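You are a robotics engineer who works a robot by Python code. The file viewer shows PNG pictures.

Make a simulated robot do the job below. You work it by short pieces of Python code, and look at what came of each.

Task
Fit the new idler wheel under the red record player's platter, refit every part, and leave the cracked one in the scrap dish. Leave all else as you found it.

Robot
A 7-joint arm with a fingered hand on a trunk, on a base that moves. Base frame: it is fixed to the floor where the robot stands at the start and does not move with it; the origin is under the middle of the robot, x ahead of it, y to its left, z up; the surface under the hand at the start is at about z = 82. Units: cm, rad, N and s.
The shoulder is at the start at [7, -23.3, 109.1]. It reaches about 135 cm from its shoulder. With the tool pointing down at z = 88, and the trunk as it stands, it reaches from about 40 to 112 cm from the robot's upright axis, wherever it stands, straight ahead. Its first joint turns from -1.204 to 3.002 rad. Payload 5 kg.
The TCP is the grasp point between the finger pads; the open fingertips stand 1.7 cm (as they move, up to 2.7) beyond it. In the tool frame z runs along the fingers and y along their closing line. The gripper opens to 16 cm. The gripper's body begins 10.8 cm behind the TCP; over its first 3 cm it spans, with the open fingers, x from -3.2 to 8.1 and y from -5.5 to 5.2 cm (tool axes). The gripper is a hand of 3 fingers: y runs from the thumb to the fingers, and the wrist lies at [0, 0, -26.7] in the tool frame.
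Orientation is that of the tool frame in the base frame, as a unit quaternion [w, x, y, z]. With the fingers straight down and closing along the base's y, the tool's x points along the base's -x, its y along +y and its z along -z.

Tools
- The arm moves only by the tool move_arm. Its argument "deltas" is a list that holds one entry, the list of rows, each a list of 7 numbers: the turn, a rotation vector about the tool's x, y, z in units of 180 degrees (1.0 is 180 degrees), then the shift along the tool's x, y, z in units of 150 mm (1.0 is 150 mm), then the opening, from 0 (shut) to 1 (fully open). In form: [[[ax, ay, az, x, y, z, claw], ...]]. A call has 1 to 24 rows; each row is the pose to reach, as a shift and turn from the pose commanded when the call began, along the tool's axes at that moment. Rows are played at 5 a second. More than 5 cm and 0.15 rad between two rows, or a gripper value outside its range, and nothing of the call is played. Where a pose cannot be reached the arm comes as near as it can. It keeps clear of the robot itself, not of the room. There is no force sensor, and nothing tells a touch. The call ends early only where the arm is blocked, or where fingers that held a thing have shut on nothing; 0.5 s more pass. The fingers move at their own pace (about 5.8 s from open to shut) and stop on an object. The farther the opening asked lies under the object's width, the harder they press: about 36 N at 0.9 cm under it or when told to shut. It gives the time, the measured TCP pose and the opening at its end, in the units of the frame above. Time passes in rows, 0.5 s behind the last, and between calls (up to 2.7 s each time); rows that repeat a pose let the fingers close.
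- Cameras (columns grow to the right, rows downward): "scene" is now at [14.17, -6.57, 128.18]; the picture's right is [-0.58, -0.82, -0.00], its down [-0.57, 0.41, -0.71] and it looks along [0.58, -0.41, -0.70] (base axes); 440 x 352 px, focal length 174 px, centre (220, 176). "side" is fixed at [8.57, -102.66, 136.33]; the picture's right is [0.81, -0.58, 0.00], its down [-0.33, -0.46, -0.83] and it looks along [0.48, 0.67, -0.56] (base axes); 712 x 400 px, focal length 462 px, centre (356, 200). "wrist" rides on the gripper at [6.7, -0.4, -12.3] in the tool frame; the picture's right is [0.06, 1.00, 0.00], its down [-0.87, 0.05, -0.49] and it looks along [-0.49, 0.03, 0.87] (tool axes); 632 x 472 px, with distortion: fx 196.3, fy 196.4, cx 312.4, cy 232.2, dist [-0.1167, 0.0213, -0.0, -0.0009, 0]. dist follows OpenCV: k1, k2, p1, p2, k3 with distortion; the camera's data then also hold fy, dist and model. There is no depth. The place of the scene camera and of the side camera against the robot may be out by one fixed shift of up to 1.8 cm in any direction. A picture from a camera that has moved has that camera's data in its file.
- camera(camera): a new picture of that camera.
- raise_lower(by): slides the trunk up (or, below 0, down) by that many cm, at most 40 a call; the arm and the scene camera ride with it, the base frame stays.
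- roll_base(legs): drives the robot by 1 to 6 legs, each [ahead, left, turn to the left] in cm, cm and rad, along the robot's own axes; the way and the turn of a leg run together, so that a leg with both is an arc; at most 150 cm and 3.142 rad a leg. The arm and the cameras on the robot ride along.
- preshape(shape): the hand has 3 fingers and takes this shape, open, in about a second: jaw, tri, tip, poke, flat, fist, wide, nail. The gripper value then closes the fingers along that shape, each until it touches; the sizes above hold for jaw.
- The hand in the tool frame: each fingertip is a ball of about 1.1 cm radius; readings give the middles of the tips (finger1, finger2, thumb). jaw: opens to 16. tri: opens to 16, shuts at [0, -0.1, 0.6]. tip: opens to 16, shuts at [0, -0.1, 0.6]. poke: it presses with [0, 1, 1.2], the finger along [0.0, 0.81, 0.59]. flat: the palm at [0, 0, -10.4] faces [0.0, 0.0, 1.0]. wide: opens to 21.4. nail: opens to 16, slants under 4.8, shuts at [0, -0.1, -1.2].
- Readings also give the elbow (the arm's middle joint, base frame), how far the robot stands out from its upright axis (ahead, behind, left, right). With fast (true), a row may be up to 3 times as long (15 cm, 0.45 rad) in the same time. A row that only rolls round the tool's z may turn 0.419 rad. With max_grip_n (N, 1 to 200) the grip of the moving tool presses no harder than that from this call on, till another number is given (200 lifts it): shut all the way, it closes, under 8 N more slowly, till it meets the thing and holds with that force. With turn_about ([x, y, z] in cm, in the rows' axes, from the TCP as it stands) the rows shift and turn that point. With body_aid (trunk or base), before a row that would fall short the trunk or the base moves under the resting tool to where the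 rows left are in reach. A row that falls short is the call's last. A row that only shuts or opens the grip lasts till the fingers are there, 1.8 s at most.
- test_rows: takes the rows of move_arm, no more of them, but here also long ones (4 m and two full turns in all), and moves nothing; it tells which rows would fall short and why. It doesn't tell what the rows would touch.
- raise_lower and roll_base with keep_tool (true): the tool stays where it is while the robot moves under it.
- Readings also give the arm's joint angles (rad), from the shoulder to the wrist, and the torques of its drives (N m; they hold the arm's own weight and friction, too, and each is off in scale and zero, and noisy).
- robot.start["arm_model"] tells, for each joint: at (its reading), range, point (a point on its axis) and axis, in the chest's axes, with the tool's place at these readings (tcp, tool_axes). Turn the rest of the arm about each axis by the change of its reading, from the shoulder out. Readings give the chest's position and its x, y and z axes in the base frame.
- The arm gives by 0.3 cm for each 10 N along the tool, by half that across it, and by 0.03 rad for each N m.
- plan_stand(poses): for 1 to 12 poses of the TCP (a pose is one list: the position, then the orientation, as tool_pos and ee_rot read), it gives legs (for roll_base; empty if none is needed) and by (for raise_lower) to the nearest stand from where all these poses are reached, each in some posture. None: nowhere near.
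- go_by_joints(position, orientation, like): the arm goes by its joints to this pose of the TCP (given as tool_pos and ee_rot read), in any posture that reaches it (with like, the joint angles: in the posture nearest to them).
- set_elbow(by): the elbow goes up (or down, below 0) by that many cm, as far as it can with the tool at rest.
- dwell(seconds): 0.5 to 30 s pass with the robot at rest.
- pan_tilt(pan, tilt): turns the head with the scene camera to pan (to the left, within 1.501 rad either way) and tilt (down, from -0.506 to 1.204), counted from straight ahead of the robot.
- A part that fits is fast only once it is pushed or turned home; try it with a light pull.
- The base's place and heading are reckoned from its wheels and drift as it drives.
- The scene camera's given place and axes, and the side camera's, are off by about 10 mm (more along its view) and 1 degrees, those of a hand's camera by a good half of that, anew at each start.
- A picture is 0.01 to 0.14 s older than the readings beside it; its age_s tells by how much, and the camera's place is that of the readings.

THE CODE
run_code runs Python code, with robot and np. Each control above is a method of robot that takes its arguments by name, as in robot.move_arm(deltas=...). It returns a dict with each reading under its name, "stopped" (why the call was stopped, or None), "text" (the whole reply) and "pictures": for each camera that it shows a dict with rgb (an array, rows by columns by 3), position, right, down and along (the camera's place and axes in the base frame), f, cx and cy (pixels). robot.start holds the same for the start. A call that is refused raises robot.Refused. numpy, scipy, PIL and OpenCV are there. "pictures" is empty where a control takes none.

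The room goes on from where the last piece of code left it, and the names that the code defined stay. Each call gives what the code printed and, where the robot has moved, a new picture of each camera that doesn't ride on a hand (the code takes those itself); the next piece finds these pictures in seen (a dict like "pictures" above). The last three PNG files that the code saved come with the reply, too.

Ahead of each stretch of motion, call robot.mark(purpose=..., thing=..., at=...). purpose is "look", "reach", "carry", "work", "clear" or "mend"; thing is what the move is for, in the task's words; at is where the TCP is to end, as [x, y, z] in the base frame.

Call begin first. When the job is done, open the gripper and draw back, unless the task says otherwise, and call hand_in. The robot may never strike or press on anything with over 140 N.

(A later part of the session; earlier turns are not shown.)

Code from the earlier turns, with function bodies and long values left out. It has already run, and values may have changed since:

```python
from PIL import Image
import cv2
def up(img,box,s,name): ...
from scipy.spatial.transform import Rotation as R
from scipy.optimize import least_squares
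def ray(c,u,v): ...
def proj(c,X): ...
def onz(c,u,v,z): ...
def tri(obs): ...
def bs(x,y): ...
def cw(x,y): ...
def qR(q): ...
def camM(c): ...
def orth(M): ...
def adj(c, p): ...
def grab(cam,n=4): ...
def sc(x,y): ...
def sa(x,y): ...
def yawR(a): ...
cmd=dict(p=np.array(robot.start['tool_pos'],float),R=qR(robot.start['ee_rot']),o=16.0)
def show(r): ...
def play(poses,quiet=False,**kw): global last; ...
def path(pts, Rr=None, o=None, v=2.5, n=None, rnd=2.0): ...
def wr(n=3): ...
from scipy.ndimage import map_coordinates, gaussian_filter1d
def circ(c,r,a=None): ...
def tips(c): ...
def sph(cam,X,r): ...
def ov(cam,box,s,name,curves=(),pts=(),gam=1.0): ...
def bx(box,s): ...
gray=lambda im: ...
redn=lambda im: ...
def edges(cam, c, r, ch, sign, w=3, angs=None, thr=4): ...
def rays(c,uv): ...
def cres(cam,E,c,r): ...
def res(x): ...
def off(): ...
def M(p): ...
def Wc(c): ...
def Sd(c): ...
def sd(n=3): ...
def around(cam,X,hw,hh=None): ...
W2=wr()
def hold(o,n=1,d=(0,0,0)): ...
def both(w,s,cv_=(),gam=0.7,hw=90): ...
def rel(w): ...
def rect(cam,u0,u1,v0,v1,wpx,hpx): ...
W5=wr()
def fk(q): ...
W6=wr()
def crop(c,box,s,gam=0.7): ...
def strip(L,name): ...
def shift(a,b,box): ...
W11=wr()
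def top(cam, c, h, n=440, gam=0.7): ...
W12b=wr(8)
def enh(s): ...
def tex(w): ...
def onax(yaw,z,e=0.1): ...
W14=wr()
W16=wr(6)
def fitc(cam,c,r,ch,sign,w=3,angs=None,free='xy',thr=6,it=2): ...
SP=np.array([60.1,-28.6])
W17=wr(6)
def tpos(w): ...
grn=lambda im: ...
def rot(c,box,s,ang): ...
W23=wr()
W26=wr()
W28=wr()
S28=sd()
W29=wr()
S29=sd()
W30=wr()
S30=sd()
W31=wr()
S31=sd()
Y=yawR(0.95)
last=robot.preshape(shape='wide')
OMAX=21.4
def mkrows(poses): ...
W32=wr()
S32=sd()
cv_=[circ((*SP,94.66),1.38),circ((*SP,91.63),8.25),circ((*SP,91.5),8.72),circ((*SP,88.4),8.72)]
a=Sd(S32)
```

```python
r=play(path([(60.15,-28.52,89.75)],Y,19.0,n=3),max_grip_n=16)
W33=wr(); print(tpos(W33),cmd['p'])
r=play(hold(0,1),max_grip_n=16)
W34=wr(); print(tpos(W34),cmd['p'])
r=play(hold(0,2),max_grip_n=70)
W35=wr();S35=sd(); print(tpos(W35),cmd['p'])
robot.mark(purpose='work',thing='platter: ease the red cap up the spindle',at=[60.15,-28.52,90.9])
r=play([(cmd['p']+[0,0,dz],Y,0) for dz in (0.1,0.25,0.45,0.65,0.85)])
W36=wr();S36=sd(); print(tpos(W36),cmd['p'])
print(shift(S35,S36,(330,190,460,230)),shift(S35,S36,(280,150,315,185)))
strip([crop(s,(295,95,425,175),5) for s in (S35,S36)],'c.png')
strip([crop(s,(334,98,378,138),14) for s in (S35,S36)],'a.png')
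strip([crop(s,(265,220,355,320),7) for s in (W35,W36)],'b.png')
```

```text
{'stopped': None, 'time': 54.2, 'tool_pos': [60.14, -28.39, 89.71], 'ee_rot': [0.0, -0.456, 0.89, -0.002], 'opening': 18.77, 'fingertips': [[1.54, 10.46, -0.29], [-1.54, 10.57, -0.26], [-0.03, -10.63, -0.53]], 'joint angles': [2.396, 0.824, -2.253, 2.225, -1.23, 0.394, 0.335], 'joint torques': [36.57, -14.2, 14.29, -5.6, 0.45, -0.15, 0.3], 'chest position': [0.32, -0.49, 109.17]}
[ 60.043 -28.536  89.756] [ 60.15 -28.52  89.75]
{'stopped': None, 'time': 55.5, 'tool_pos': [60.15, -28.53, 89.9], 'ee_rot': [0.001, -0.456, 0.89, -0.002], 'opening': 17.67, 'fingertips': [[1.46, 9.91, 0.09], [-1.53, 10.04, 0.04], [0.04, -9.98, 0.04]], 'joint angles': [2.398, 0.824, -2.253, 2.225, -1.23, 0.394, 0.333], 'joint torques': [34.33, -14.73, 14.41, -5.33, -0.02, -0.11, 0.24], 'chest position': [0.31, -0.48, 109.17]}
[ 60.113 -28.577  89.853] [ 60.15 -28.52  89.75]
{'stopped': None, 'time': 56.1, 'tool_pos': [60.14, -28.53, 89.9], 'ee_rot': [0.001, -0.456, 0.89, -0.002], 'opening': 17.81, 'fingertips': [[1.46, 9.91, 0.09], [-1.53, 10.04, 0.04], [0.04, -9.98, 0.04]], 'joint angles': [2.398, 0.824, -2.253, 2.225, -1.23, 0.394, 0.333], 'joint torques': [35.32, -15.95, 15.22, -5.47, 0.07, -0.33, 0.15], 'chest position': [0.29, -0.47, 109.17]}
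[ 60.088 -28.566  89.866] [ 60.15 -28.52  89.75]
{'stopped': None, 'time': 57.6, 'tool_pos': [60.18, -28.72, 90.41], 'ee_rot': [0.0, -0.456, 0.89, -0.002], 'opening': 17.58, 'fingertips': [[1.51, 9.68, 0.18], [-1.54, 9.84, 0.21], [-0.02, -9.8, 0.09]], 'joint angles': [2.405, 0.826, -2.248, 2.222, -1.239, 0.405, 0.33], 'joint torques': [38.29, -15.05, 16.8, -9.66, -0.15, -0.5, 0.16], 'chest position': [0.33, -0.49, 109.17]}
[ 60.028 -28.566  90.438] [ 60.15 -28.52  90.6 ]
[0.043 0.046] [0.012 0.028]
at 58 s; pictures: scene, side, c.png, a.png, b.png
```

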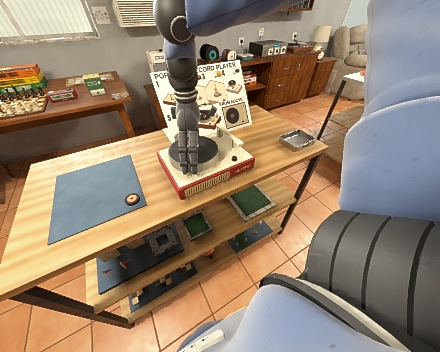

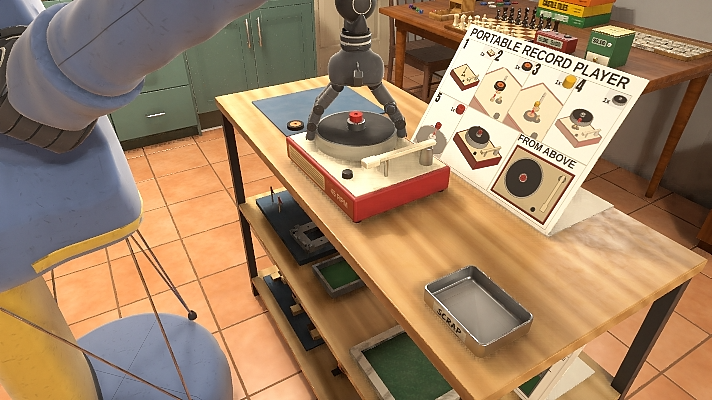

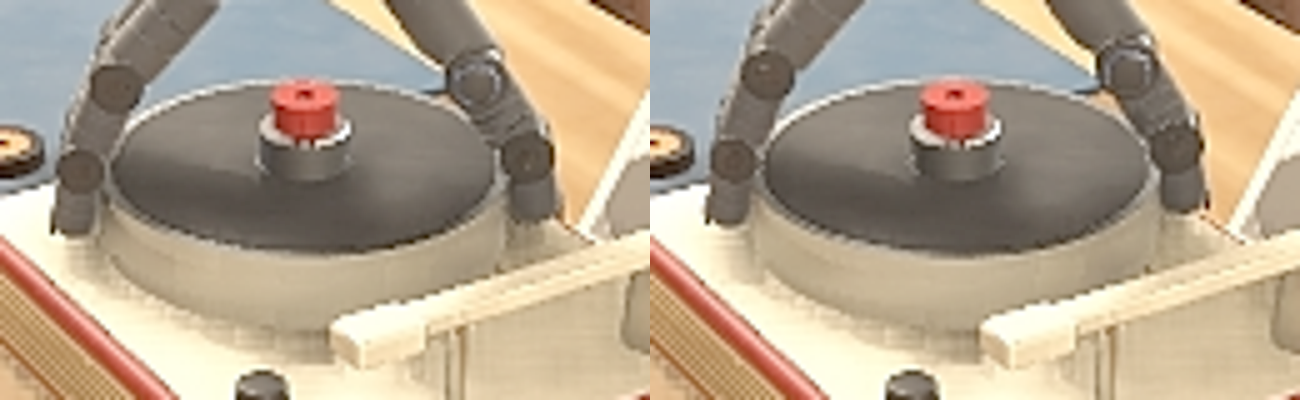

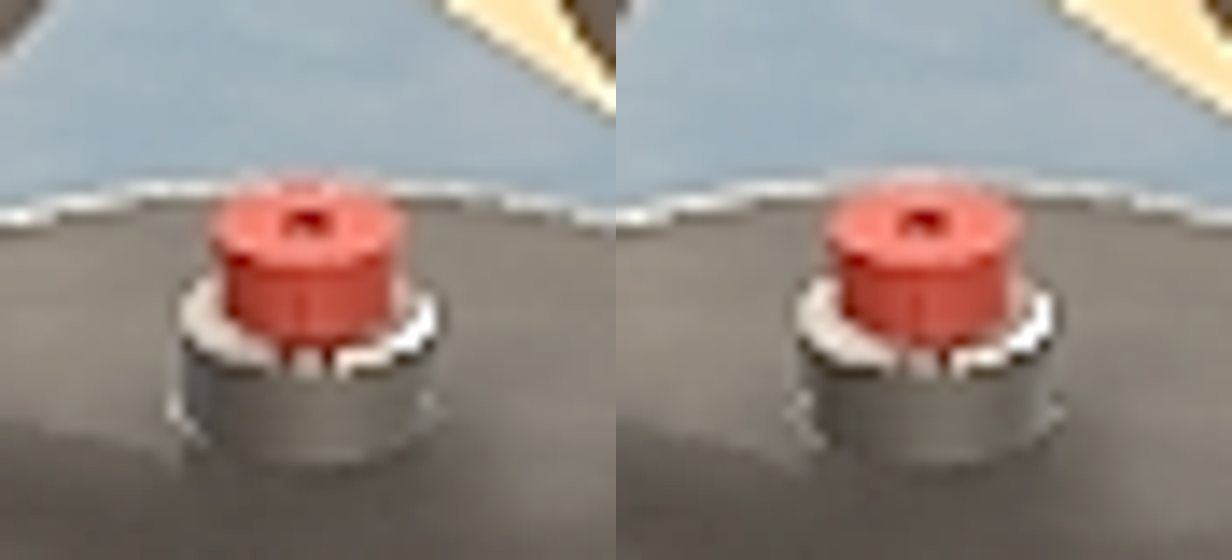

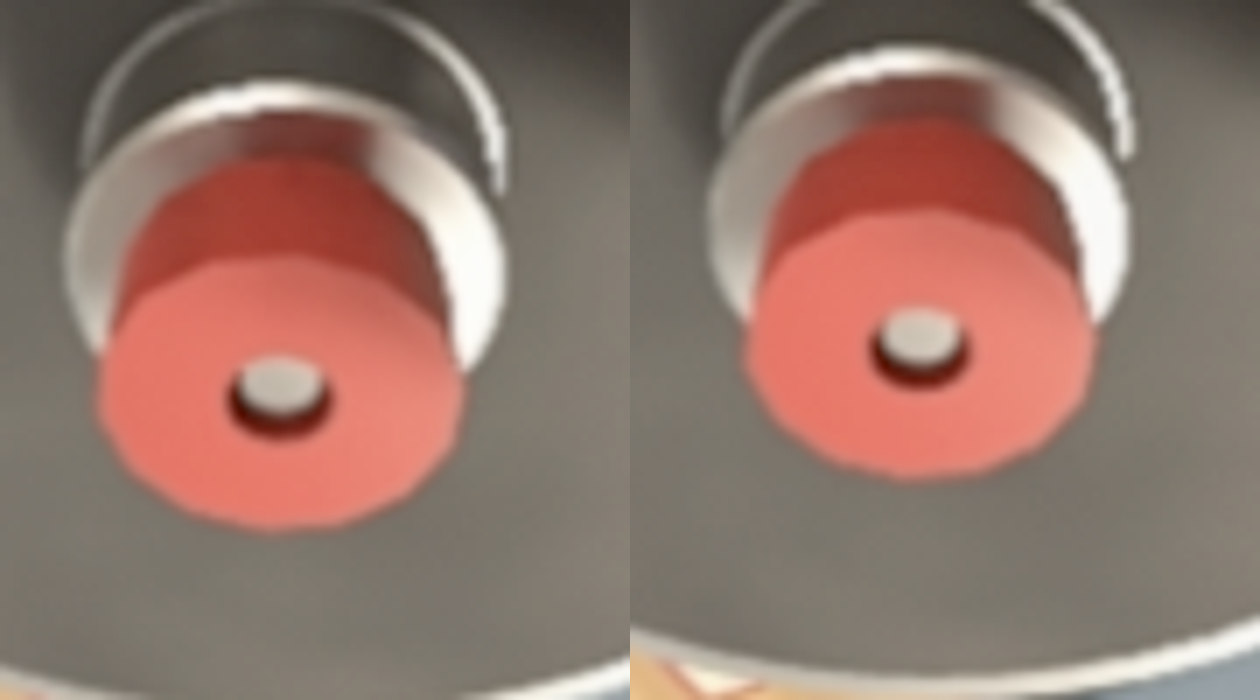

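```python
def harm(w,sp,angs,ns=(12,14,16),ch=redn):
    a=Wc(w); c=fitc(a,(*sp,91.63),8.253,gray,1,free='xyz')[0]; z=c[2]+3.03
    f,rr,_,_=fitc(a,(c[0],c[1],z),1.38,ch,-1,angs=angs,thr=3,free='xyr')
    Ee=edges(a,f,rr,ch,-1,w=1.5,angs=angs,thr=3); d=rays(a,Ee); X=a['position']+d*((z-a['position'][2])/d[:,2])[:,None]-f
    th=np.arctan2(X[:,1],X[:,0]); rho=np.hypot(X[:,0],X[:,1]); out=[]
    for n in ns:
        A=np.stack([0*th+1,np.cos(th),np.sin(th),np.cos(2*th),np.sin(2*th),np.cos(3*th),np.sin(3*th),np.cos(n*th),np.sin(n*th)],1)
        s=least_squares(lambda x:A@x-rho,np.r_[rr,np.zeros(8)],loss='cauchy',f_scale=0.015).x
        out.append((n,round(np.hypot(*s[-2:]),4),round(np.degrees(np.arctan2(s[-1],s[-2]))/n%(360/n),1)))
    return [tuple(float(v) for v in o) for o in out]
redc=lambda im: im[...,0].astype(float)
print(harm(W35,SP,np.arange(0,360,1.5),range(8,21),redc))
o=(60.42,-29.14)
for nm,w,sp in [('W2',W2,o),('W5',W5,o),('W6',W6,o),('W11',W11,o),('W12',W12b,o),('W14',W14,o),('W16',W16,SP),('W17',W17,SP),('W23',W23,SP),('W26',W26,SP),('W32',W32,SP),('W35',W35,SP),('W36',W36,SP)]:
    print(nm,harm(w,sp,np.arange(0,360,1.5),ch=redc))
W36b=wr(8); strip([crop(W36b,(265,215,355,300),13,0.9)],'a.png')
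```

```text
[(8.0, 0.0007, 16.0), (9.0, 0.0016, 1.1), (10.0, 0.0011, 11.8), (11.0, 0.0016, 27.6), (12.0, 0.001, 15.5), (13.0, 0.0019, 22.5), (14.0, 0.0128, 25.5), (15.0, 0.0027, 18.2), (16.0, 0.0011, 7.0), (17.0, 0.0025, 19.1), (18.0, 0.0011, 10.7), (19.0, 0.0016, 15.2), (20.0, 0.0009, 1.0)]
W2 [(12.0, 0.0037, 20.3), (14.0, 0.0117, 19.7), (16.0, 0.005, 17.4)]
W5 [(12.0, 0.0034, 21.6), (14.0, 0.0107, 21.2), (16.0, 0.0036, 19.6)]
W6 [(12.0, 0.0006, 7.8), (14.0, 0.0103, 20.1), (16.0, 0.0049, 18.3)]
W11 [(12.0, 0.0029, 12.5), (14.0, 0.0115, 20.5), (16.0, 0.0047, 14.4)]
W12 [(12.0, 0.0105, 0.2), (14.0, 0.0062, 20.4), (16.0, 0.001, 0.5)]
W14 [(12.0, 0.008, 28.8), (14.0, 0.0151, 23.2), (16.0, 0.0078, 1.8)]
W16 [(12.0, 0.0054, 13.1), (14.0, 0.0089, 19.2), (16.0, 0.0045, 18.0)]
W17 [(12.0, 0.0043, 13.8), (14.0, 0.0092, 18.1), (16.0, 0.0021, 21.5)]
W23 [(12.0, 0.0041, 16.5), (14.0, 0.0122, 23.7), (16.0, 0.0023, 0.4)]
W26 [(12.0, 0.0041, 15.6), (14.0, 0.0112, 22.4), (16.0, 0.003, 2.2)]
W32 [(12.0, 0.005, 21.6), (14.0, 0.0131, 0.2), (16.0, 0.0036, 11.1)]
W35 [(12.0, 0.001, 15.5), (14.0, 0.0128, 25.5), (16.0, 0.0011, 7.0)]
W36 [(12.0, 0.0027, 18.2), (14.0, 0.0128, 0.3), (16.0, 0.0009, 6.9)]
at 58 s; pictures: a.png
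```

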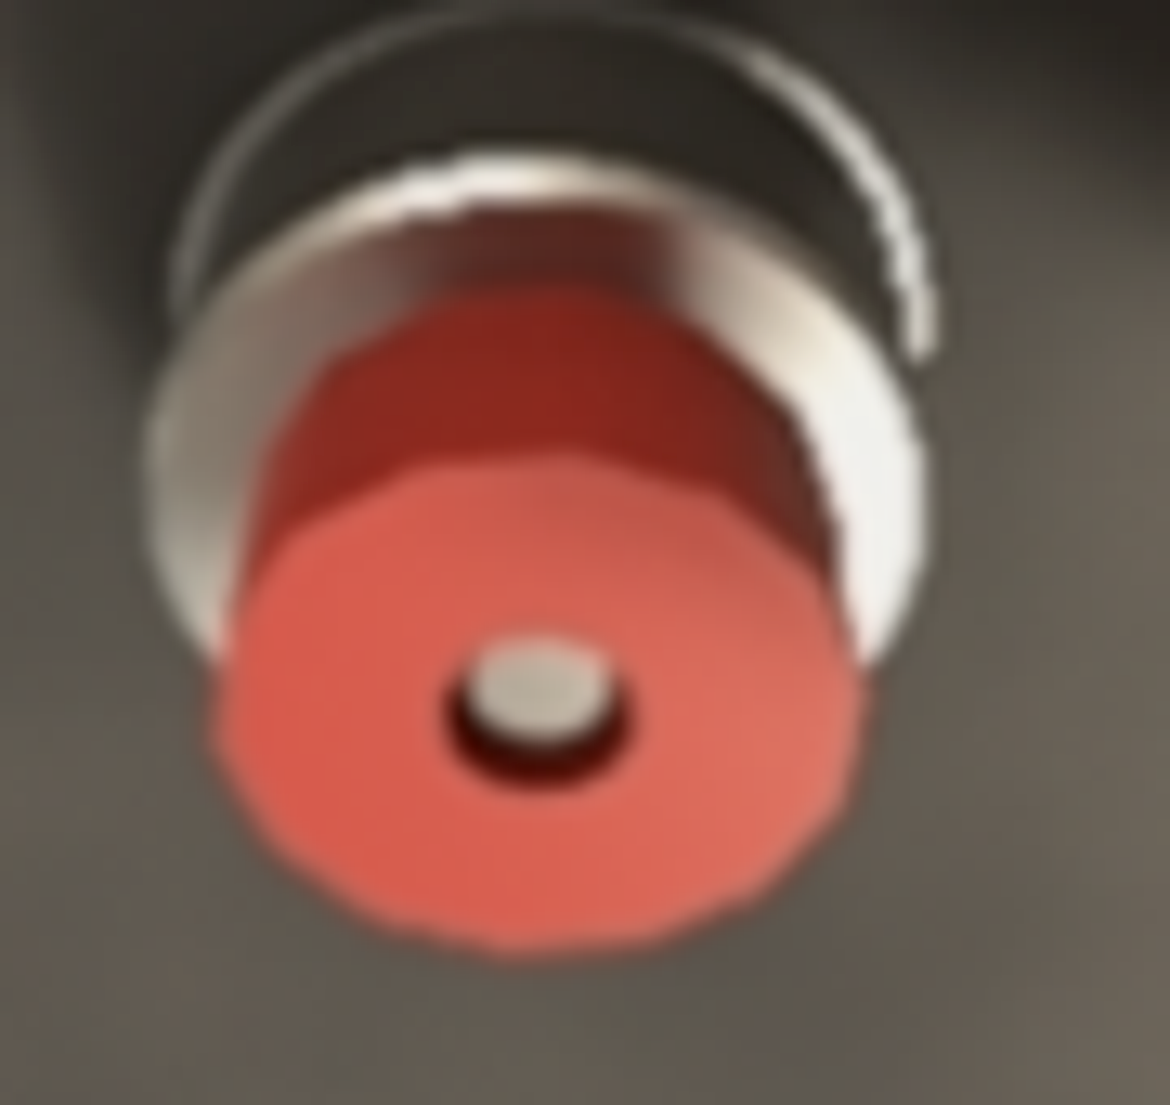

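```python
def harm2(w,sp,yaw,arcs,n=14):
    a=Wc(w); c=fitc(a,(*sp,91.63),8.253,gray,1,free='xyz')[0]; z=c[2]+3.03
    al=np.concatenate([np.arange(a0,a1,1.5) for a0,a1 in arcs])+np.degrees(yaw)
    f,rr,_,_=fitc(a,(c[0],c[1],z),1.38,redc,-1,angs=al,thr=3)
    out=[]
    for a0,a1 in arcs:
        Ee=edges(a,f,rr,redc,-1,w=1.5,angs=np.arange(a0,a1,1.0)+np.degrees(yaw),thr=2); 
        if len(Ee)<15: out.append(None); continue
        d=rays(a,Ee); X=a['position']+d*((z-a['position'][2])/d[:,2])[:,None]-f
        th=np.unwrap(np.arctan2(X[:,1],X[:,0])); rho=np.hypot(X[:,0],X[:,1]); t=th-th.mean()
        A=np.stack([0*th+1,t,t*t,np.cos(n*th),np.sin(n*th)],1); s=np.linalg.lstsq(A,rho,rcond=None)[0]
        out.append((float(round(np.hypot(*s[-2:]),4)),float(round(np.degrees(np.arctan2(s[-1],s[-2]))/n%(360/n),1)),float(round(np.std(A@s-rho),4))))
    return out
for i,sp,yaw in [(2,o,0),(3,o,0),(5,o,0),(6,o,0),(7,o,0),(8,o,0),(9,o,0),(11,o,0),(12,o,.26),('12b',o,.26),(14,o,.26),(15,SP,2.0),(17,SP,.95),(18,SP,.95),(19,SP,.95),(20,SP,.95),(21,SP,.95),(23,SP,.95),(24,SP,.95),(25,SP,.95),(26,SP,.95),(27,SP,.95),(28,SP,.95),(29,SP,.95),(30,SP,.95),(32,SP,.95),(35,SP,.95)]:
    try: print(i,harm2(globals()['W%s'%i],sp,yaw,[(-55,25),(150,235)]))
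    except Exception as e: print(i,e)
```

```text
2 [(0.0093, 20.1, 0.0077), (0.0113, 19.1, 0.0099)]
3 [(0.0159, 23.9, 0.0173), (0.0129, 20.8, 0.0165)]
5 [(0.0092, 20.7, 0.0085), (0.0163, 21.8, 0.0103)]
6 [(0.0078, 22.1, 0.0059), (0.0094, 19.6, 0.0107)]
7 [(0.0086, 19.7, 0.0072), (0.0096, 19.2, 0.0102)]
8 [(0.01, 23.0, 0.0117), (0.01, 20.0, 0.0131)]
9 [(0.0108, 4.0, 0.018), (0.0107, 12.2, 0.0247)]
11 [(0.0183, 23.2, 0.0099), (0.0106, 17.6, 0.0118)]
12 [(0.0344, 10.6, 0.0539), (0.0091, 22.4, 0.0101)]
12b [(0.0448, 14.8, 0.0547), (0.0117, 23.3, 0.0096)]
14 [(0.1342, 14.5, 0.0369), (0.0169, 21.8, 0.0071)]
15 [(0.019, 17.1, 0.0055), (0.1001, 7.8, 0.04)]
17 [(0.0077, 16.1, 0.0072), (0.0114, 19.1, 0.0046)]
18 [(0.0061, 18.8, 0.0089), (0.0093, 17.3, 0.0058)]
19 [(0.0117, 19.8, 0.0071), (0.0085, 15.5, 0.0049)]
20 [(0.0124, 18.1, 0.0084), (0.0114, 16.8, 0.0074)]
21 [(0.0126, 19.7, 0.0074), (0.0104, 17.5, 0.0064)]
23 [(0.0115, 23.1, 0.0079), (0.0101, 23.8, 0.0048)]
24 [(0.013, 21.0, 0.0053), (0.0078, 22.0, 0.0058)]
25 [(0.0078, 2.1, 0.0079), (0.0179, 23.0, 0.0157)]
26 [(0.0095, 23.2, 0.0069), (0.0128, 21.8, 0.0055)]
27 [(0.0093, 22.8, 0.0058), (0.0082, 24.3, 0.0044)]
28 [(0.0093, 21.7, 0.0067), (0.0083, 23.7, 0.0064)]
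29 [(0.0092, 23.6, 0.0074), (0.0101, 22.0, 0.0089)]
30 [(0.0121, 22.3, 0.0098), (0.0116, 19.6, 0.0092)]
32 [(0.0136, 0.6, 0.0069), (0.0144, 0.1, 0.0064)]
35 [(0.0145, 25.3, 0.0057), (0.0137, 25.1, 0.0041)]
at 58 s; pictures: none, as the robot has not moved
```

```python
print(shift(S35,S36,(335,140,385,151)),shift(S32,S35,(335,140,385,151)))
robot.mark(purpose='clear',thing='platter',at=[60.14,-28.6,97])
r=play(hold(19.2,1,(0,0,-0.15))+path([(60.14,-28.6,97.0)],Y,19.2,n=4))
last=robot.preshape(shape='jaw'); OMAX=16; cmd['o']=16
AX=np.array([60.08,-28.60,0])
TL2=R.from_rotvec([-0.02,0,0])
def capR(y): return yawR(y)*TL2
robot.mark(purpose='reach',thing='red cap on the spindle',at=list(onax(-1.5,94.8,0.08)))
g=onax(-1.5,94.8,0.08)
r=play(path([g+[0,0,1.2],g],capR(-1.5),3.4,n=22,rnd=0.4),max_grip_n=16)
W37=wr(6);S37=sd(); print(tpos(W37),cmd['p']); print(harm2(W37,SP,-1.5,[(-55,25),(150,235)]))
strip([crop(s,(275,185,345,260),9) for s in (W26,W37)],'b.png')
```

```text
[-0.626  0.188] [ 3.854 -0.305]
{'stopped': None, 'time': 59.1, 'tool_pos': [60.13, -28.51, 97.01], 'ee_rot': [0.001, -0.456, 0.89, -0.002], 'opening': 19.24, 'fingertips': [[1.46, 10.62, -0.42], [-1.45, 10.62, -0.4], [-0.05, -10.75, -0.62]], 'joint angles': [2.503, 0.813, -2.231, 2.187, -1.29, 0.522, 0.295], 'joint torques': [34.52, -16.16, 15.62, -8.66, 0.19, 0.07, 0.22], 'chest position': [0.29, -0.47, 109.16]}
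{'stopped': None, 'time': 64.8, 'tool_pos': [59.89, -28.72, 94.81], 'ee_rot': [0.005, 0.681, 0.732, 0.005], 'opening': 3.4, 'fingertips': [[1.52, 2.78, 0.75], [-1.49, 2.75, 0.63], [0.04, -2.88, 0.49]], 'joint angles': [2.412, 0.853, -2.14, 2.21, -1.342, 0.459, 2.754], 'joint torques': [36.84, -16.97, 15.85, -7.38, 0.22, -0.12, 0.11], 'chest position': [0.36, -0.55, 108.96]}
[ 59.948 -28.707  94.769] [ 60.    -28.606  94.8  ]
[(0.0115, 24.6, 0.007), (0.0118, 25.0, 0.0067)]
at 65 s; pictures: scene, side, b.png
```

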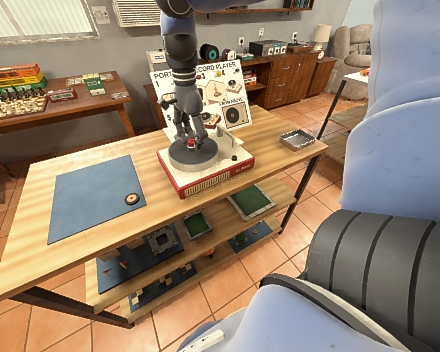

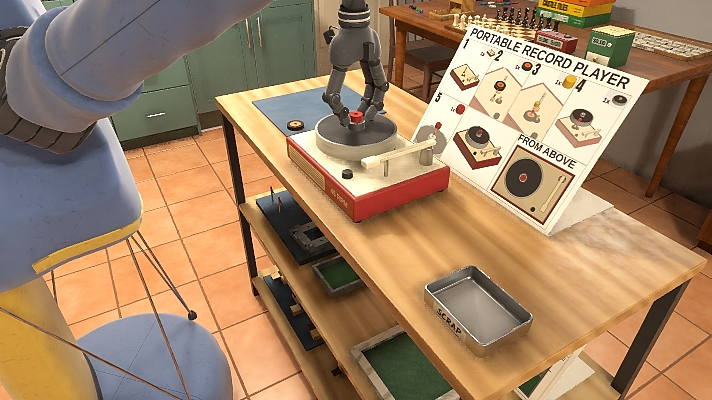

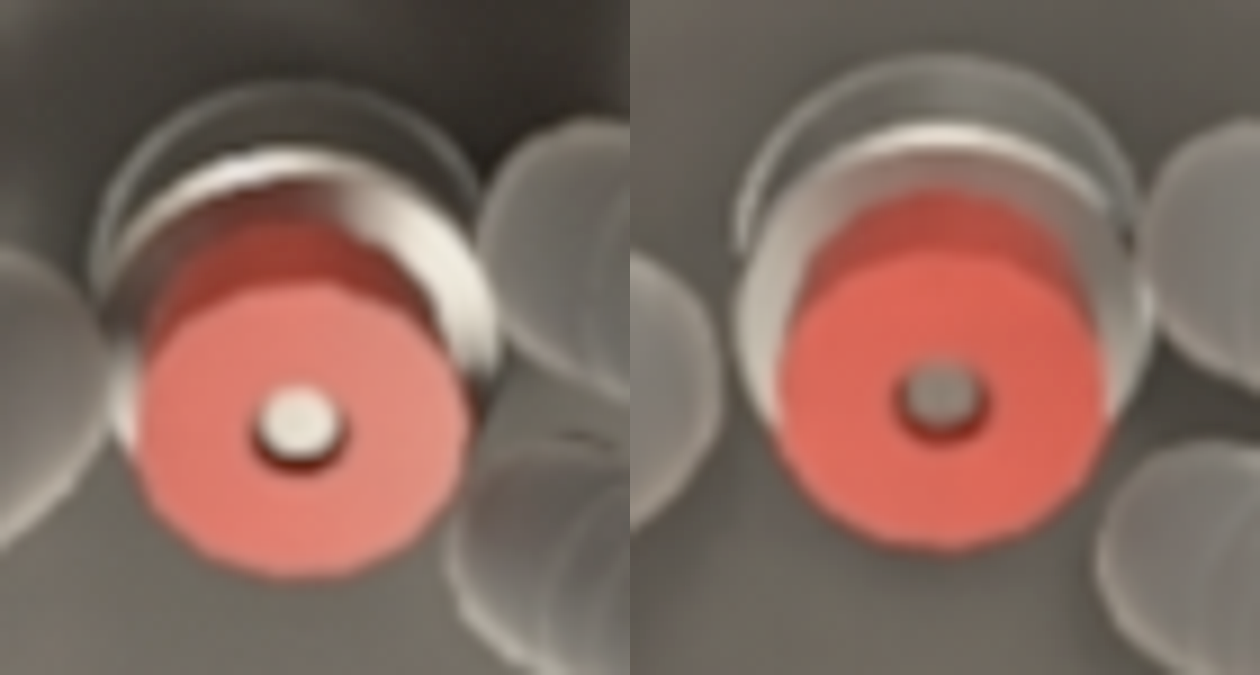

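```python
AX=np.array([60.17,-28.53,0]); SP=AX[:2].copy()
g=onax(-1.5,94.82,0.08)
r=play([(g,capR(-1.5),2.8),(g,capR(-1.5),0)],max_grip_n=16)
r=play(hold(0,2),max_grip_n=70)
W38=wr(6); print(tpos(W38),cmd['p']); print(harm2(W38,SP,-1.5,[(-55,25),(150,235)]))
robot.mark(purpose='work',thing='red cap: turn it anticlockwise',at=list(onax(0.95,94.82,0.08)))
r=play([(onax(y,94.82,0.08),capR(y),0) for y in np.linspace(-1.5,-0.83,6)[1:]])
W39=wr(6);S39=sd(); print(tpos(W39),cmd['p']); print(harm2(W39,SP,-0.83,[(-55,25),(150,235)]))
strip([crop(s,(275,185,345,260),9) for s in (W38,W39)],'b.png')
strip([tex(W38),tex(W39)],'a.png')
```

```text
{'stopped': None, 'time': 66.3, 'tool_pos': [60.03, -28.64, 94.79], 'ee_rot': [0.007, 0.681, 0.732, 0.006], 'opening': 1.85, 'fingertips': [[1.49, 1.81, 0.57], [-1.53, 1.84, 0.53], [0.0, -2.11, 0.43]], 'joint angles': [2.412, 0.853, -2.14, 2.208, -1.34, 0.456, 2.752], 'joint torques': [36.52, -14.76, 16.84, -7.75, 0.49, -0.09, 0.35], 'chest position': [0.36, -0.54, 108.96]}
{'stopped': None, 'time': 67.0, 'tool_pos': [60.01, -28.65, 94.78], 'ee_rot': [0.01, 0.68, 0.733, 0.009], 'opening': 1.77, 'fingertips': [[1.49, 1.81, 0.57], [-1.48, 1.7, 0.65], [0.0, -2.11, 0.43]], 'joint angles': [2.412, 0.855, -2.14, 2.213, -1.339, 0.45, 2.756], 'joint torques': [36.43, -15.3, 16.68, -7.67, 0.72, -0.19, 0.22], 'chest position': [0.34, -0.55, 108.96]}
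[ 60.211 -28.617  94.807] [ 60.09  -28.536  94.82 ]
[(0.0095, 1.4, 0.0081), (0.0088, 0.1, 0.0073)]
{'stopped': None, 'time': 68.4, 'tool_pos': [60.07, -28.67, 94.9], 'ee_rot': [0.007, 0.406, 0.914, 0.013], 'opening': 1.75, 'fingertips': [[1.51, 1.81, 0.8], [-1.48, 1.7, 0.65], [0.06, -2.0, 0.39]], 'joint angles': [2.429, 0.86, -2.162, 2.208, -1.314, 0.461, 2.087], 'joint torques': [35.7, -17.37, 18.16, -7.7, 1.37, 0.31, 0.19], 'chest position': [0.36, -0.58, 108.91]}
[ 60.267 -28.606  94.814] [ 60.111 -28.584  94.82 ]
[(0.0192, 11.2, 0.0081), (0.0134, 10.6, 0.0081)]
at 68 s; pictures: scene, side, b.png, a.png
```

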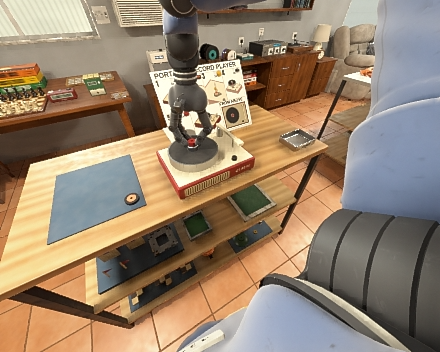

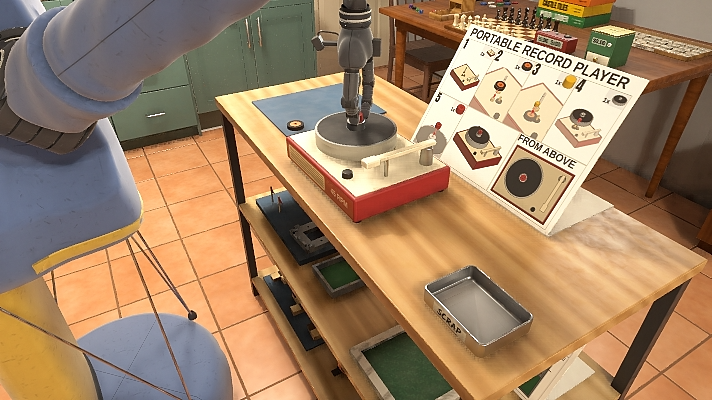

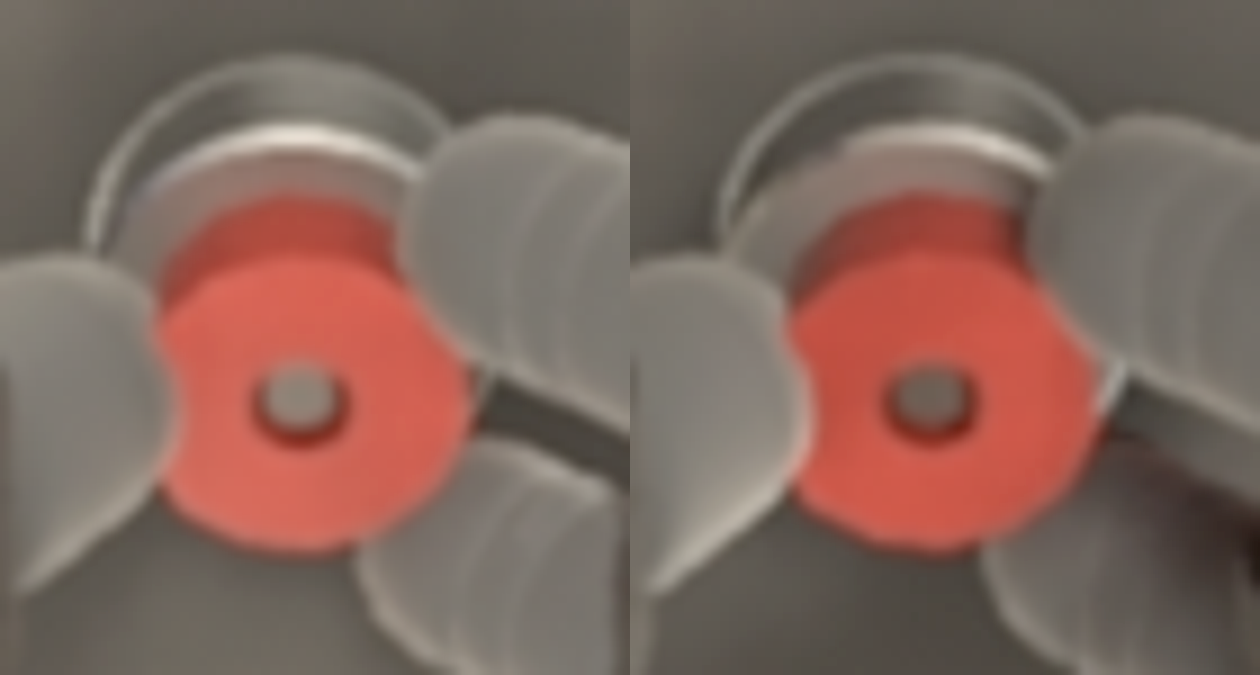

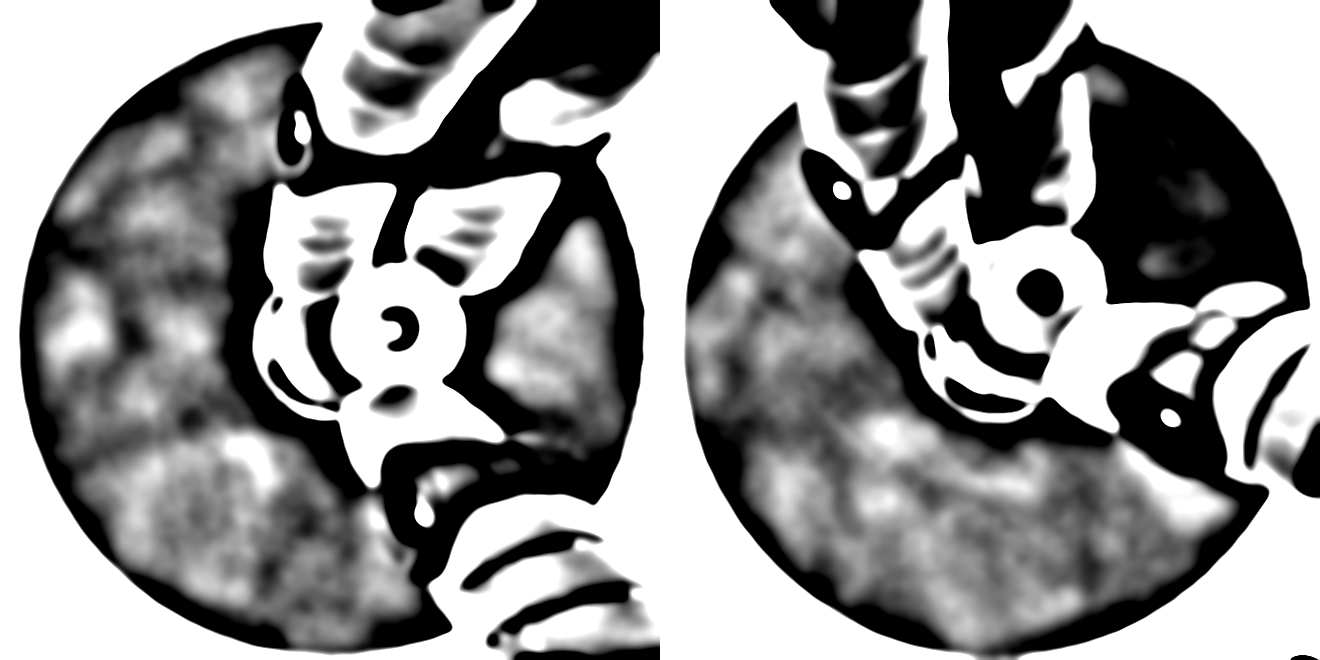

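```python
r=play([(onax(y,94.82,0.08)+[0,-0.08,0],capR(y),0) for y in np.linspace(-0.83,0.95,14)[1:]])
W40=wr(6);S40=sd(); print(tpos(W40),cmd['p']); print(harm2(W40,SP,0.95,[(-55,25),(150,235)]))
def prof(lst):
    img=np.full((200*len(lst),1400,3),255,np.uint8)
    for j,(w,yaw) in enumerate(lst):
        a=Wc(w); c=fitc(a,(*SP,91.63),8.253,gray,1,free='xyz')[0]; z=c[2]+3.03
        h=fitc(a,(c[0],c[1],z),0.4,redc,1,w=2,angs=np.arange(-100,100,6)+np.degrees(yaw),thr=3)[0]
        s_=fitc(a,(c[0],c[1],z),0.28,grn,-1,w=2.5,thr=3,free='xyr')
        print(R.from_rotvec([0,0,-yaw]).apply(h-c)[:2],R.from_rotvec([0,0,-yaw]).apply(h-s_[0])[:2],s_[1])
        s=np.linspace(-3.6,2,1400); X=h+np.outer(s,[np.cos(yaw),np.sin(yaw),0]); uv=proj(a,X)
        for ch,col in ((0,(255,0,0)),(1,(0,160,0))):
            v=map_coordinates((w['rgb'][...,ch]/255.)**2.2,[uv[:,1],uv[:,0]],order=3); v/=v.max()
            cv2.polylines(img,[np.stack([np.arange(1400),200*j+195-v*185],1).astype(np.int32)],False,col,1)
    for t in np.arange(-3.6,2,0.2): cv2.line(img,(int((t+3.6)*250),0),(int((t+3.6)*250),1000),(200,200,200),1)
    Image.fromarray(img).save('a.png')
prof([(W28,.95),(W30,.95),(W40,.95)])
strip([crop(s,(275,185,345,260),9) for s in (W28,W40)],'b.png')
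strip([crop(s,(334,98,378,138),14) for s in (S28,S40)],'c.png')
```

```text
{'stopped': None, 'time': 71.3, 'tool_pos': [60.41, -28.47, 94.78], 'ee_rot': [-0.006, -0.456, 0.89, 0.013], 'opening': 1.72, 'fingertips': [[1.47, 1.91, 0.78], [-1.51, 1.77, 0.67], [0.06, -2.0, 0.39]], 'joint angles': [2.464, 0.822, -2.238, 2.18, -1.271, 0.513, 0.29], 'joint torques': [34.06, -15.75, 13.26, -6.48, -1.82, -0.6, 0.11], 'chest position': [0.38, -0.47, 109.05]}
[ 60.248 -28.451  94.862] [ 60.235 -28.657  94.82 ]
[(0.0119, 11.6, 0.0088), (0.0124, 11.3, 0.0055)]
[0.046 0.031] [0.136 0.006] 0.2950525869994562
[ 0.05 -0.01] [0.139 0.018] 0.30159290997318305
[0.047 0.045] [0.147 0.013] 0.29869656059276856
at 71 s; pictures: scene, side, a.png, b.png, c.png
```

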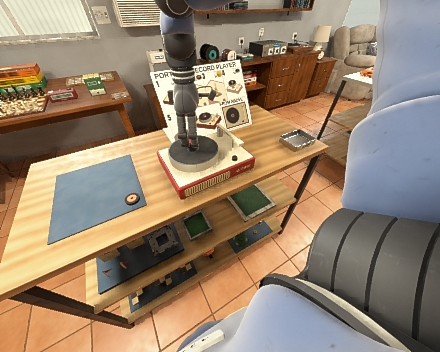

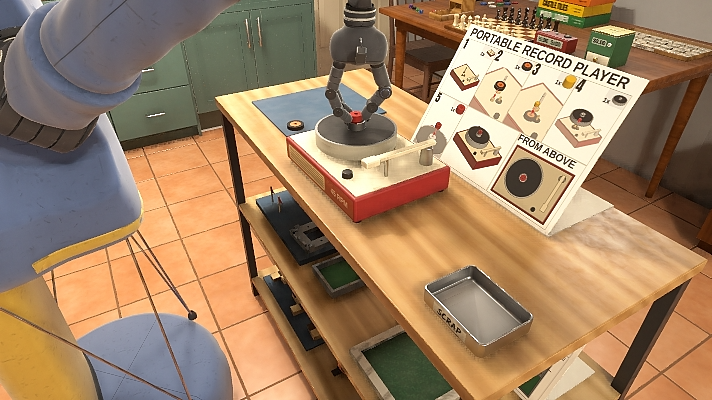

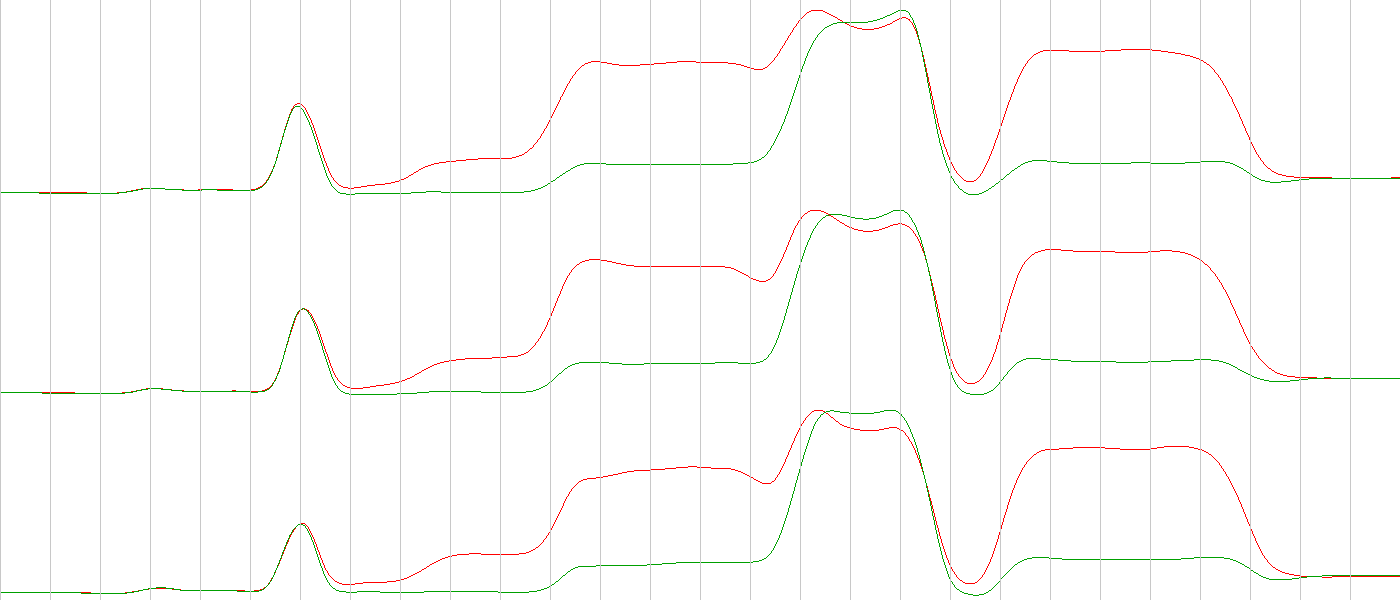

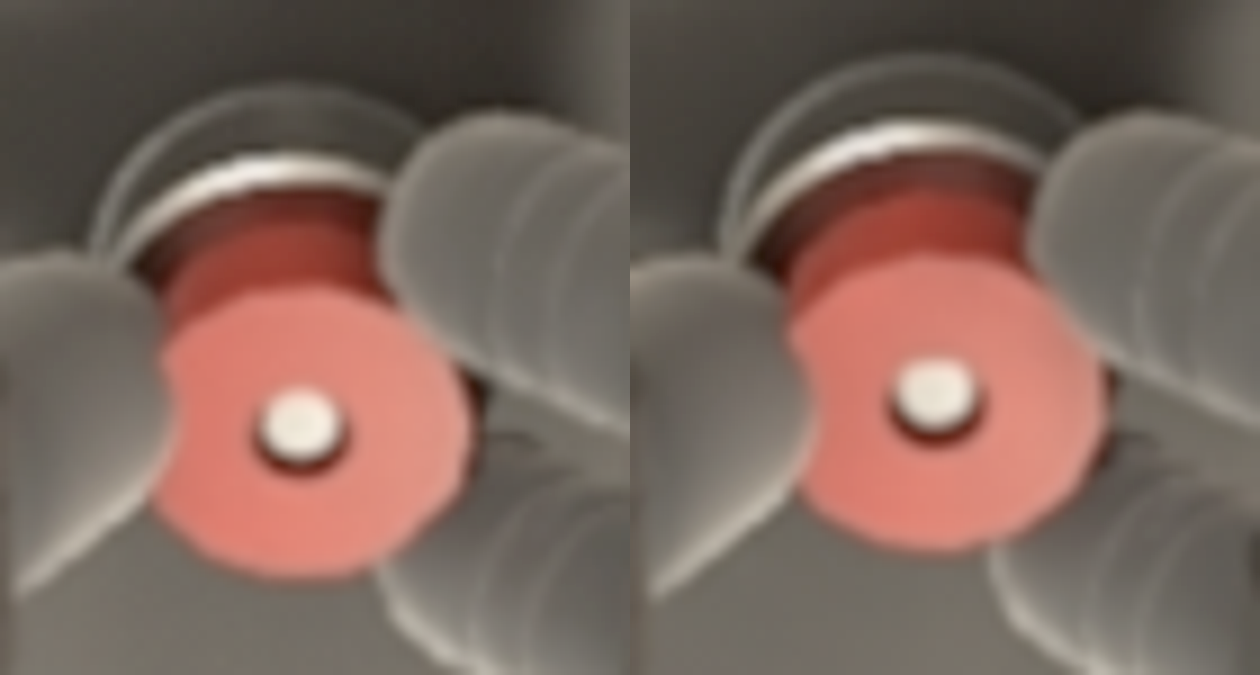

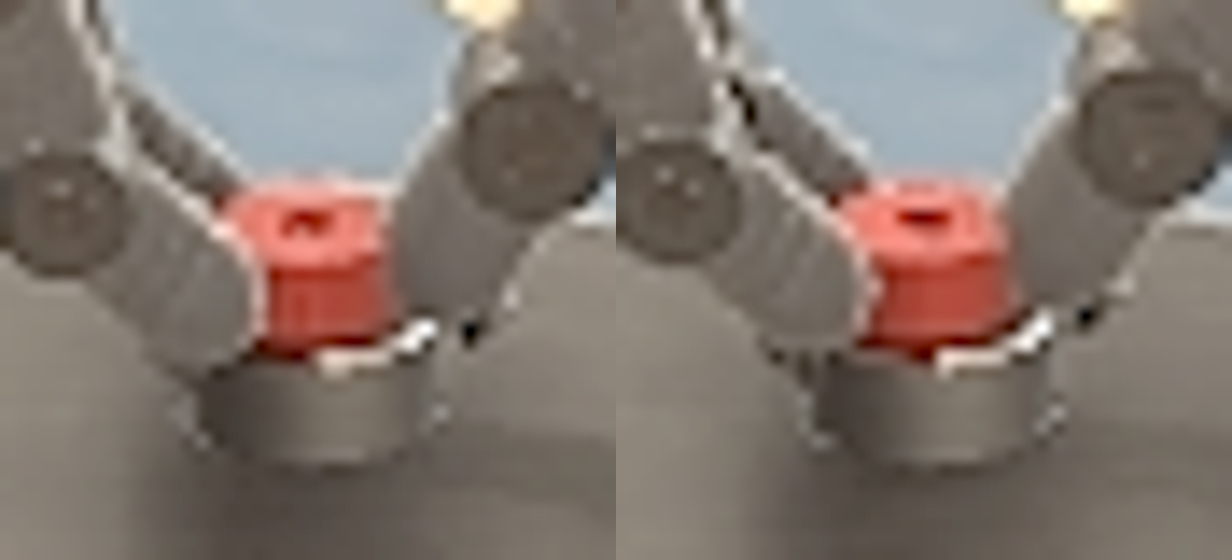

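```python
print(shift(S28,S40,(330,190,460,230)),shift(S28,S40,(280,150,315,185)))
robot.mark(purpose='work',thing='red cap: pull it off the spindle',at=list(onax(0.95,97.5)))
Y=capR(0.95)
r=play([(cmd['p']+[0.03,0.15,dz],Y,0) for dz in (0.1,0.25,0.45,0.65,0.85)],max_grip_n=150)
W41=wr();S41=sd(); print(tpos(W41),cmd['p'])
strip([crop(s,(275,185,345,260),9) for s in (W40,W41)],'b.png')
strip([crop(s,(334,98,378,138),14) for s in (S40,S41)],'c.png')
```

```text
[0.077 0.035] [0.116 0.08 ]
{'stopped': None, 'time': 72.5, 'tool_pos': [60.29, -28.57, 94.88], 'ee_rot': [-0.006, -0.457, 0.889, 0.014], 'opening': 1.68, 'fingertips': [[1.48, 1.84, 0.66], [-1.54, 1.68, 0.76], [0.06, -2.0, 0.39]], 'joint angles': [2.468, 0.822, -2.232, 2.183, -1.274, 0.517, 0.291], 'joint torques': [42.49, -16.77, 21.59, -8.77, -0.31, 0.68, 0.19], 'chest position': [0.49, -0.6, 109.15]}
[ 60.271 -28.422  94.982] [ 60.265 -28.507  95.67 ]
at 72 s; pictures: scene, side, b.png, c.png
```

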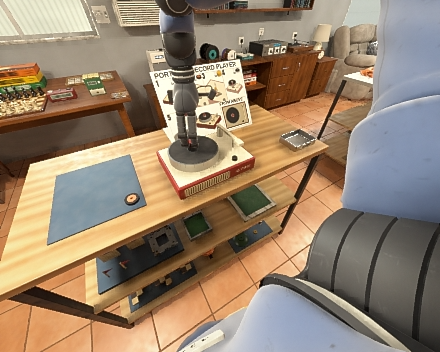

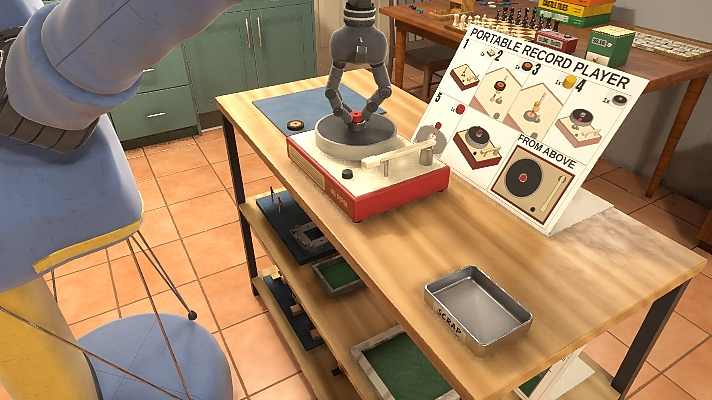

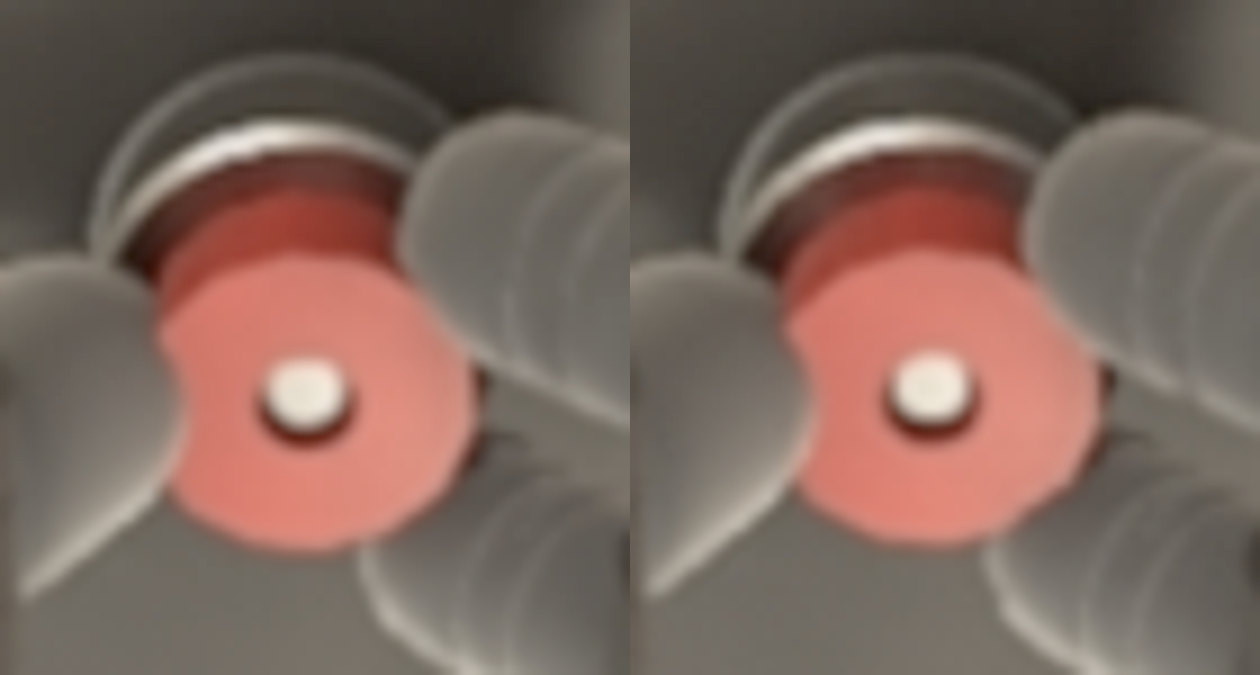

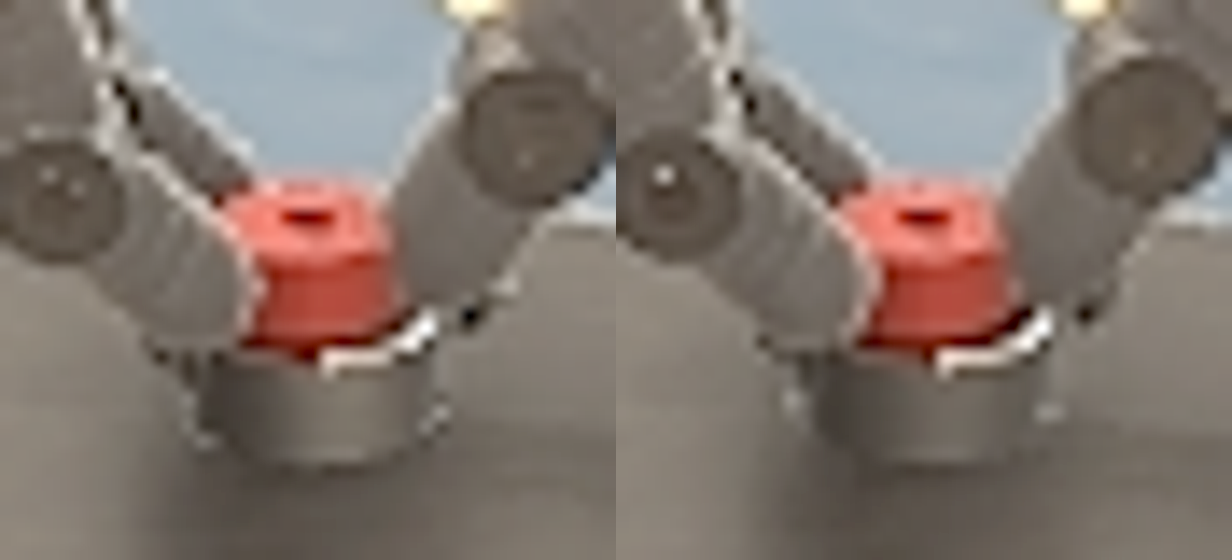

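```python
def depth(w,yaw=0.95):
    a=Wc(w); c=fitc(a,(*SP,91.63),8.253,gray,1,free='xyz')[0]; z=c[2]+3.03; an=np.degrees(yaw)
    h=fitc(a,(c[0],c[1],z),0.4,redc,1,w=2,angs=np.arange(-100,100,4)+an,thr=3)[0]
    f=fitc(a,(c[0],c[1],z),1.38,gray,-1,angs=np.r_[np.arange(-50,20,2),np.arange(160,230,2)]+an,thr=3)[0]
    s_=fitc(a,h-0.14*np.array([np.cos(yaw),np.sin(yaw),0]),0.3,gray,-1,w=2,thr=3,angs=np.arange(-100,100,4)+an)[0]
    u=(h-a['position']); t=np.hypot(*u[:2])/-u[2]; u=u[:2]/np.hypot(*u[:2])
    return np.array([(h-s_)[:2]@u/t,(f-s_)[:2]@u/t,(f-c)[:2]@u/t])
for i in [17,18,19,20,21,23,24,25,26,27,28,29,30,40,41]: print(i,depth(globals()['W%d'%i]))
for i,y in [(37,-1.5),(38,-1.5),(39,-.83)]: print(i,depth(globals()['W%d'%i],y))
SPs=SP.copy();SP=np.array(o)
for i,y in [(2,0),(5,0),(6,0),(11,0),(14,.26)]: print(i,depth(globals()['W%d'%i],y))
SP=SPs
```

```text
17 [0.223 0.227 0.005]
18 [ 0.228  0.23  -0.01 ]
19 [0.235 0.234 0.037]
20 [0.241 0.238 0.07 ]
21 [0.238 0.22  0.045]
23 [0.236 0.225 0.033]
24 [0.235 0.234 0.059]
25 [0.247 0.238 0.05 ]
26 [0.231 0.235 0.081]
27 [0.232 0.233 0.08 ]
28 [0.238 0.237 0.082]
29 [0.233 0.228 0.091]
30 [0.234 0.222 0.074]
40 [0.262 0.274 0.099]
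41 [0.279 0.292 0.088]
37 [ 0.252  0.273 -0.03 ]
38 [0.256 0.28  0.016]
39 [0.254 0.28  0.023]
2 [ 0.198  0.209 -0.007]
5 [ 0.21   0.232 -0.011]
6 [ 0.214  0.233 -0.025]
11 [ 0.222  0.236 -0.001]
14 [0.207 0.2   0.017]
at 72 s; pictures: none, as the robot has not moved
```

```python
AX=np.array([60.14,-28.52,0]); EC=np.array([0.07,0.06,0])
def onax(yaw,z,e=None): return AX+[0,0,z]-yawR(yaw).apply(EC)
def twist(y0,y1,z0,z1,o,step=0.145):
    n=int(np.ceil(abs(y1-y0)/step)); return [(onax(y,z),capR(y),o) for y,z in zip(np.linspace(y0,y1,n+1)[1:],np.linspace(z0,z1,n+1)[1:])]
robot.mark(purpose='work',thing='red cap: unscrew it',at=list(onax(4.1,95.05)))
ps_=[(onax(0.95,95.3),capR(.95),0),(onax(0.95,95.0),capR(.95),0)]+twist(0.95,4.1,95.0,95.05,0)
print(len(ps_),robot.test_rows(deltas=[mkrows(ps_)])['text'])
ps_=[(onax(0.95,95.3),capR(.95),0),(onax(0.95,95.0),capR(.95),0)]+twist(0.95,4.05,95.0,95.05,0)
r=play(ps_,max_grip_n=25)
W42=wr(6);S42=sd(6); print(tpos(W42),cmd['p'],depth(W42,4.05))
strip([crop(s,(275,185,345,260),9) for s in (W40,W42)],'b.png')
strip([crop(s,(334,98,378,138),14) for s in (S40,S42)],'c.png')
```

```text
24 would fall short: row 24 (row 24: joint 5, 7 at its end (1 is at the shoulder); short by 0.1 cm and 0.401 rad; another posture of the arm reaches the last pose; with body_aid the robot looks for a place from which the rows are in reach)
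fingertips at the last pose, as now bent (base frame): [[62.4, -28.4, 94.3], [60.6, -30.8, 94.4], [58.4, -27.4, 94.6]]
{'stopped': None, 'time': 77.6, 'tool_pos': [60.06, -28.54, 94.9], 'ee_rot': [0.014, 0.899, 0.438, 0.003], 'opening': 1.68, 'fingertips': [[1.48, 1.84, 0.66], [-1.44, 1.67, 0.57], [-0.05, -2.1, 0.38]], 'joint angles': [2.524, 0.782, -2.304, 2.215, -1.222, 0.48, -2.775], 'joint torques': [37.12, -15.81, 15.52, -12.24, -0.75, -1.4, 0.22], 'chest position': [0.52, -0.34, 108.96]}
[ 60.087 -28.607  94.943] [ 60.05  -28.538  95.05 ] [0.328 0.346 0.092]
at 78 s; pictures: scene, side, b.png, c.png
```

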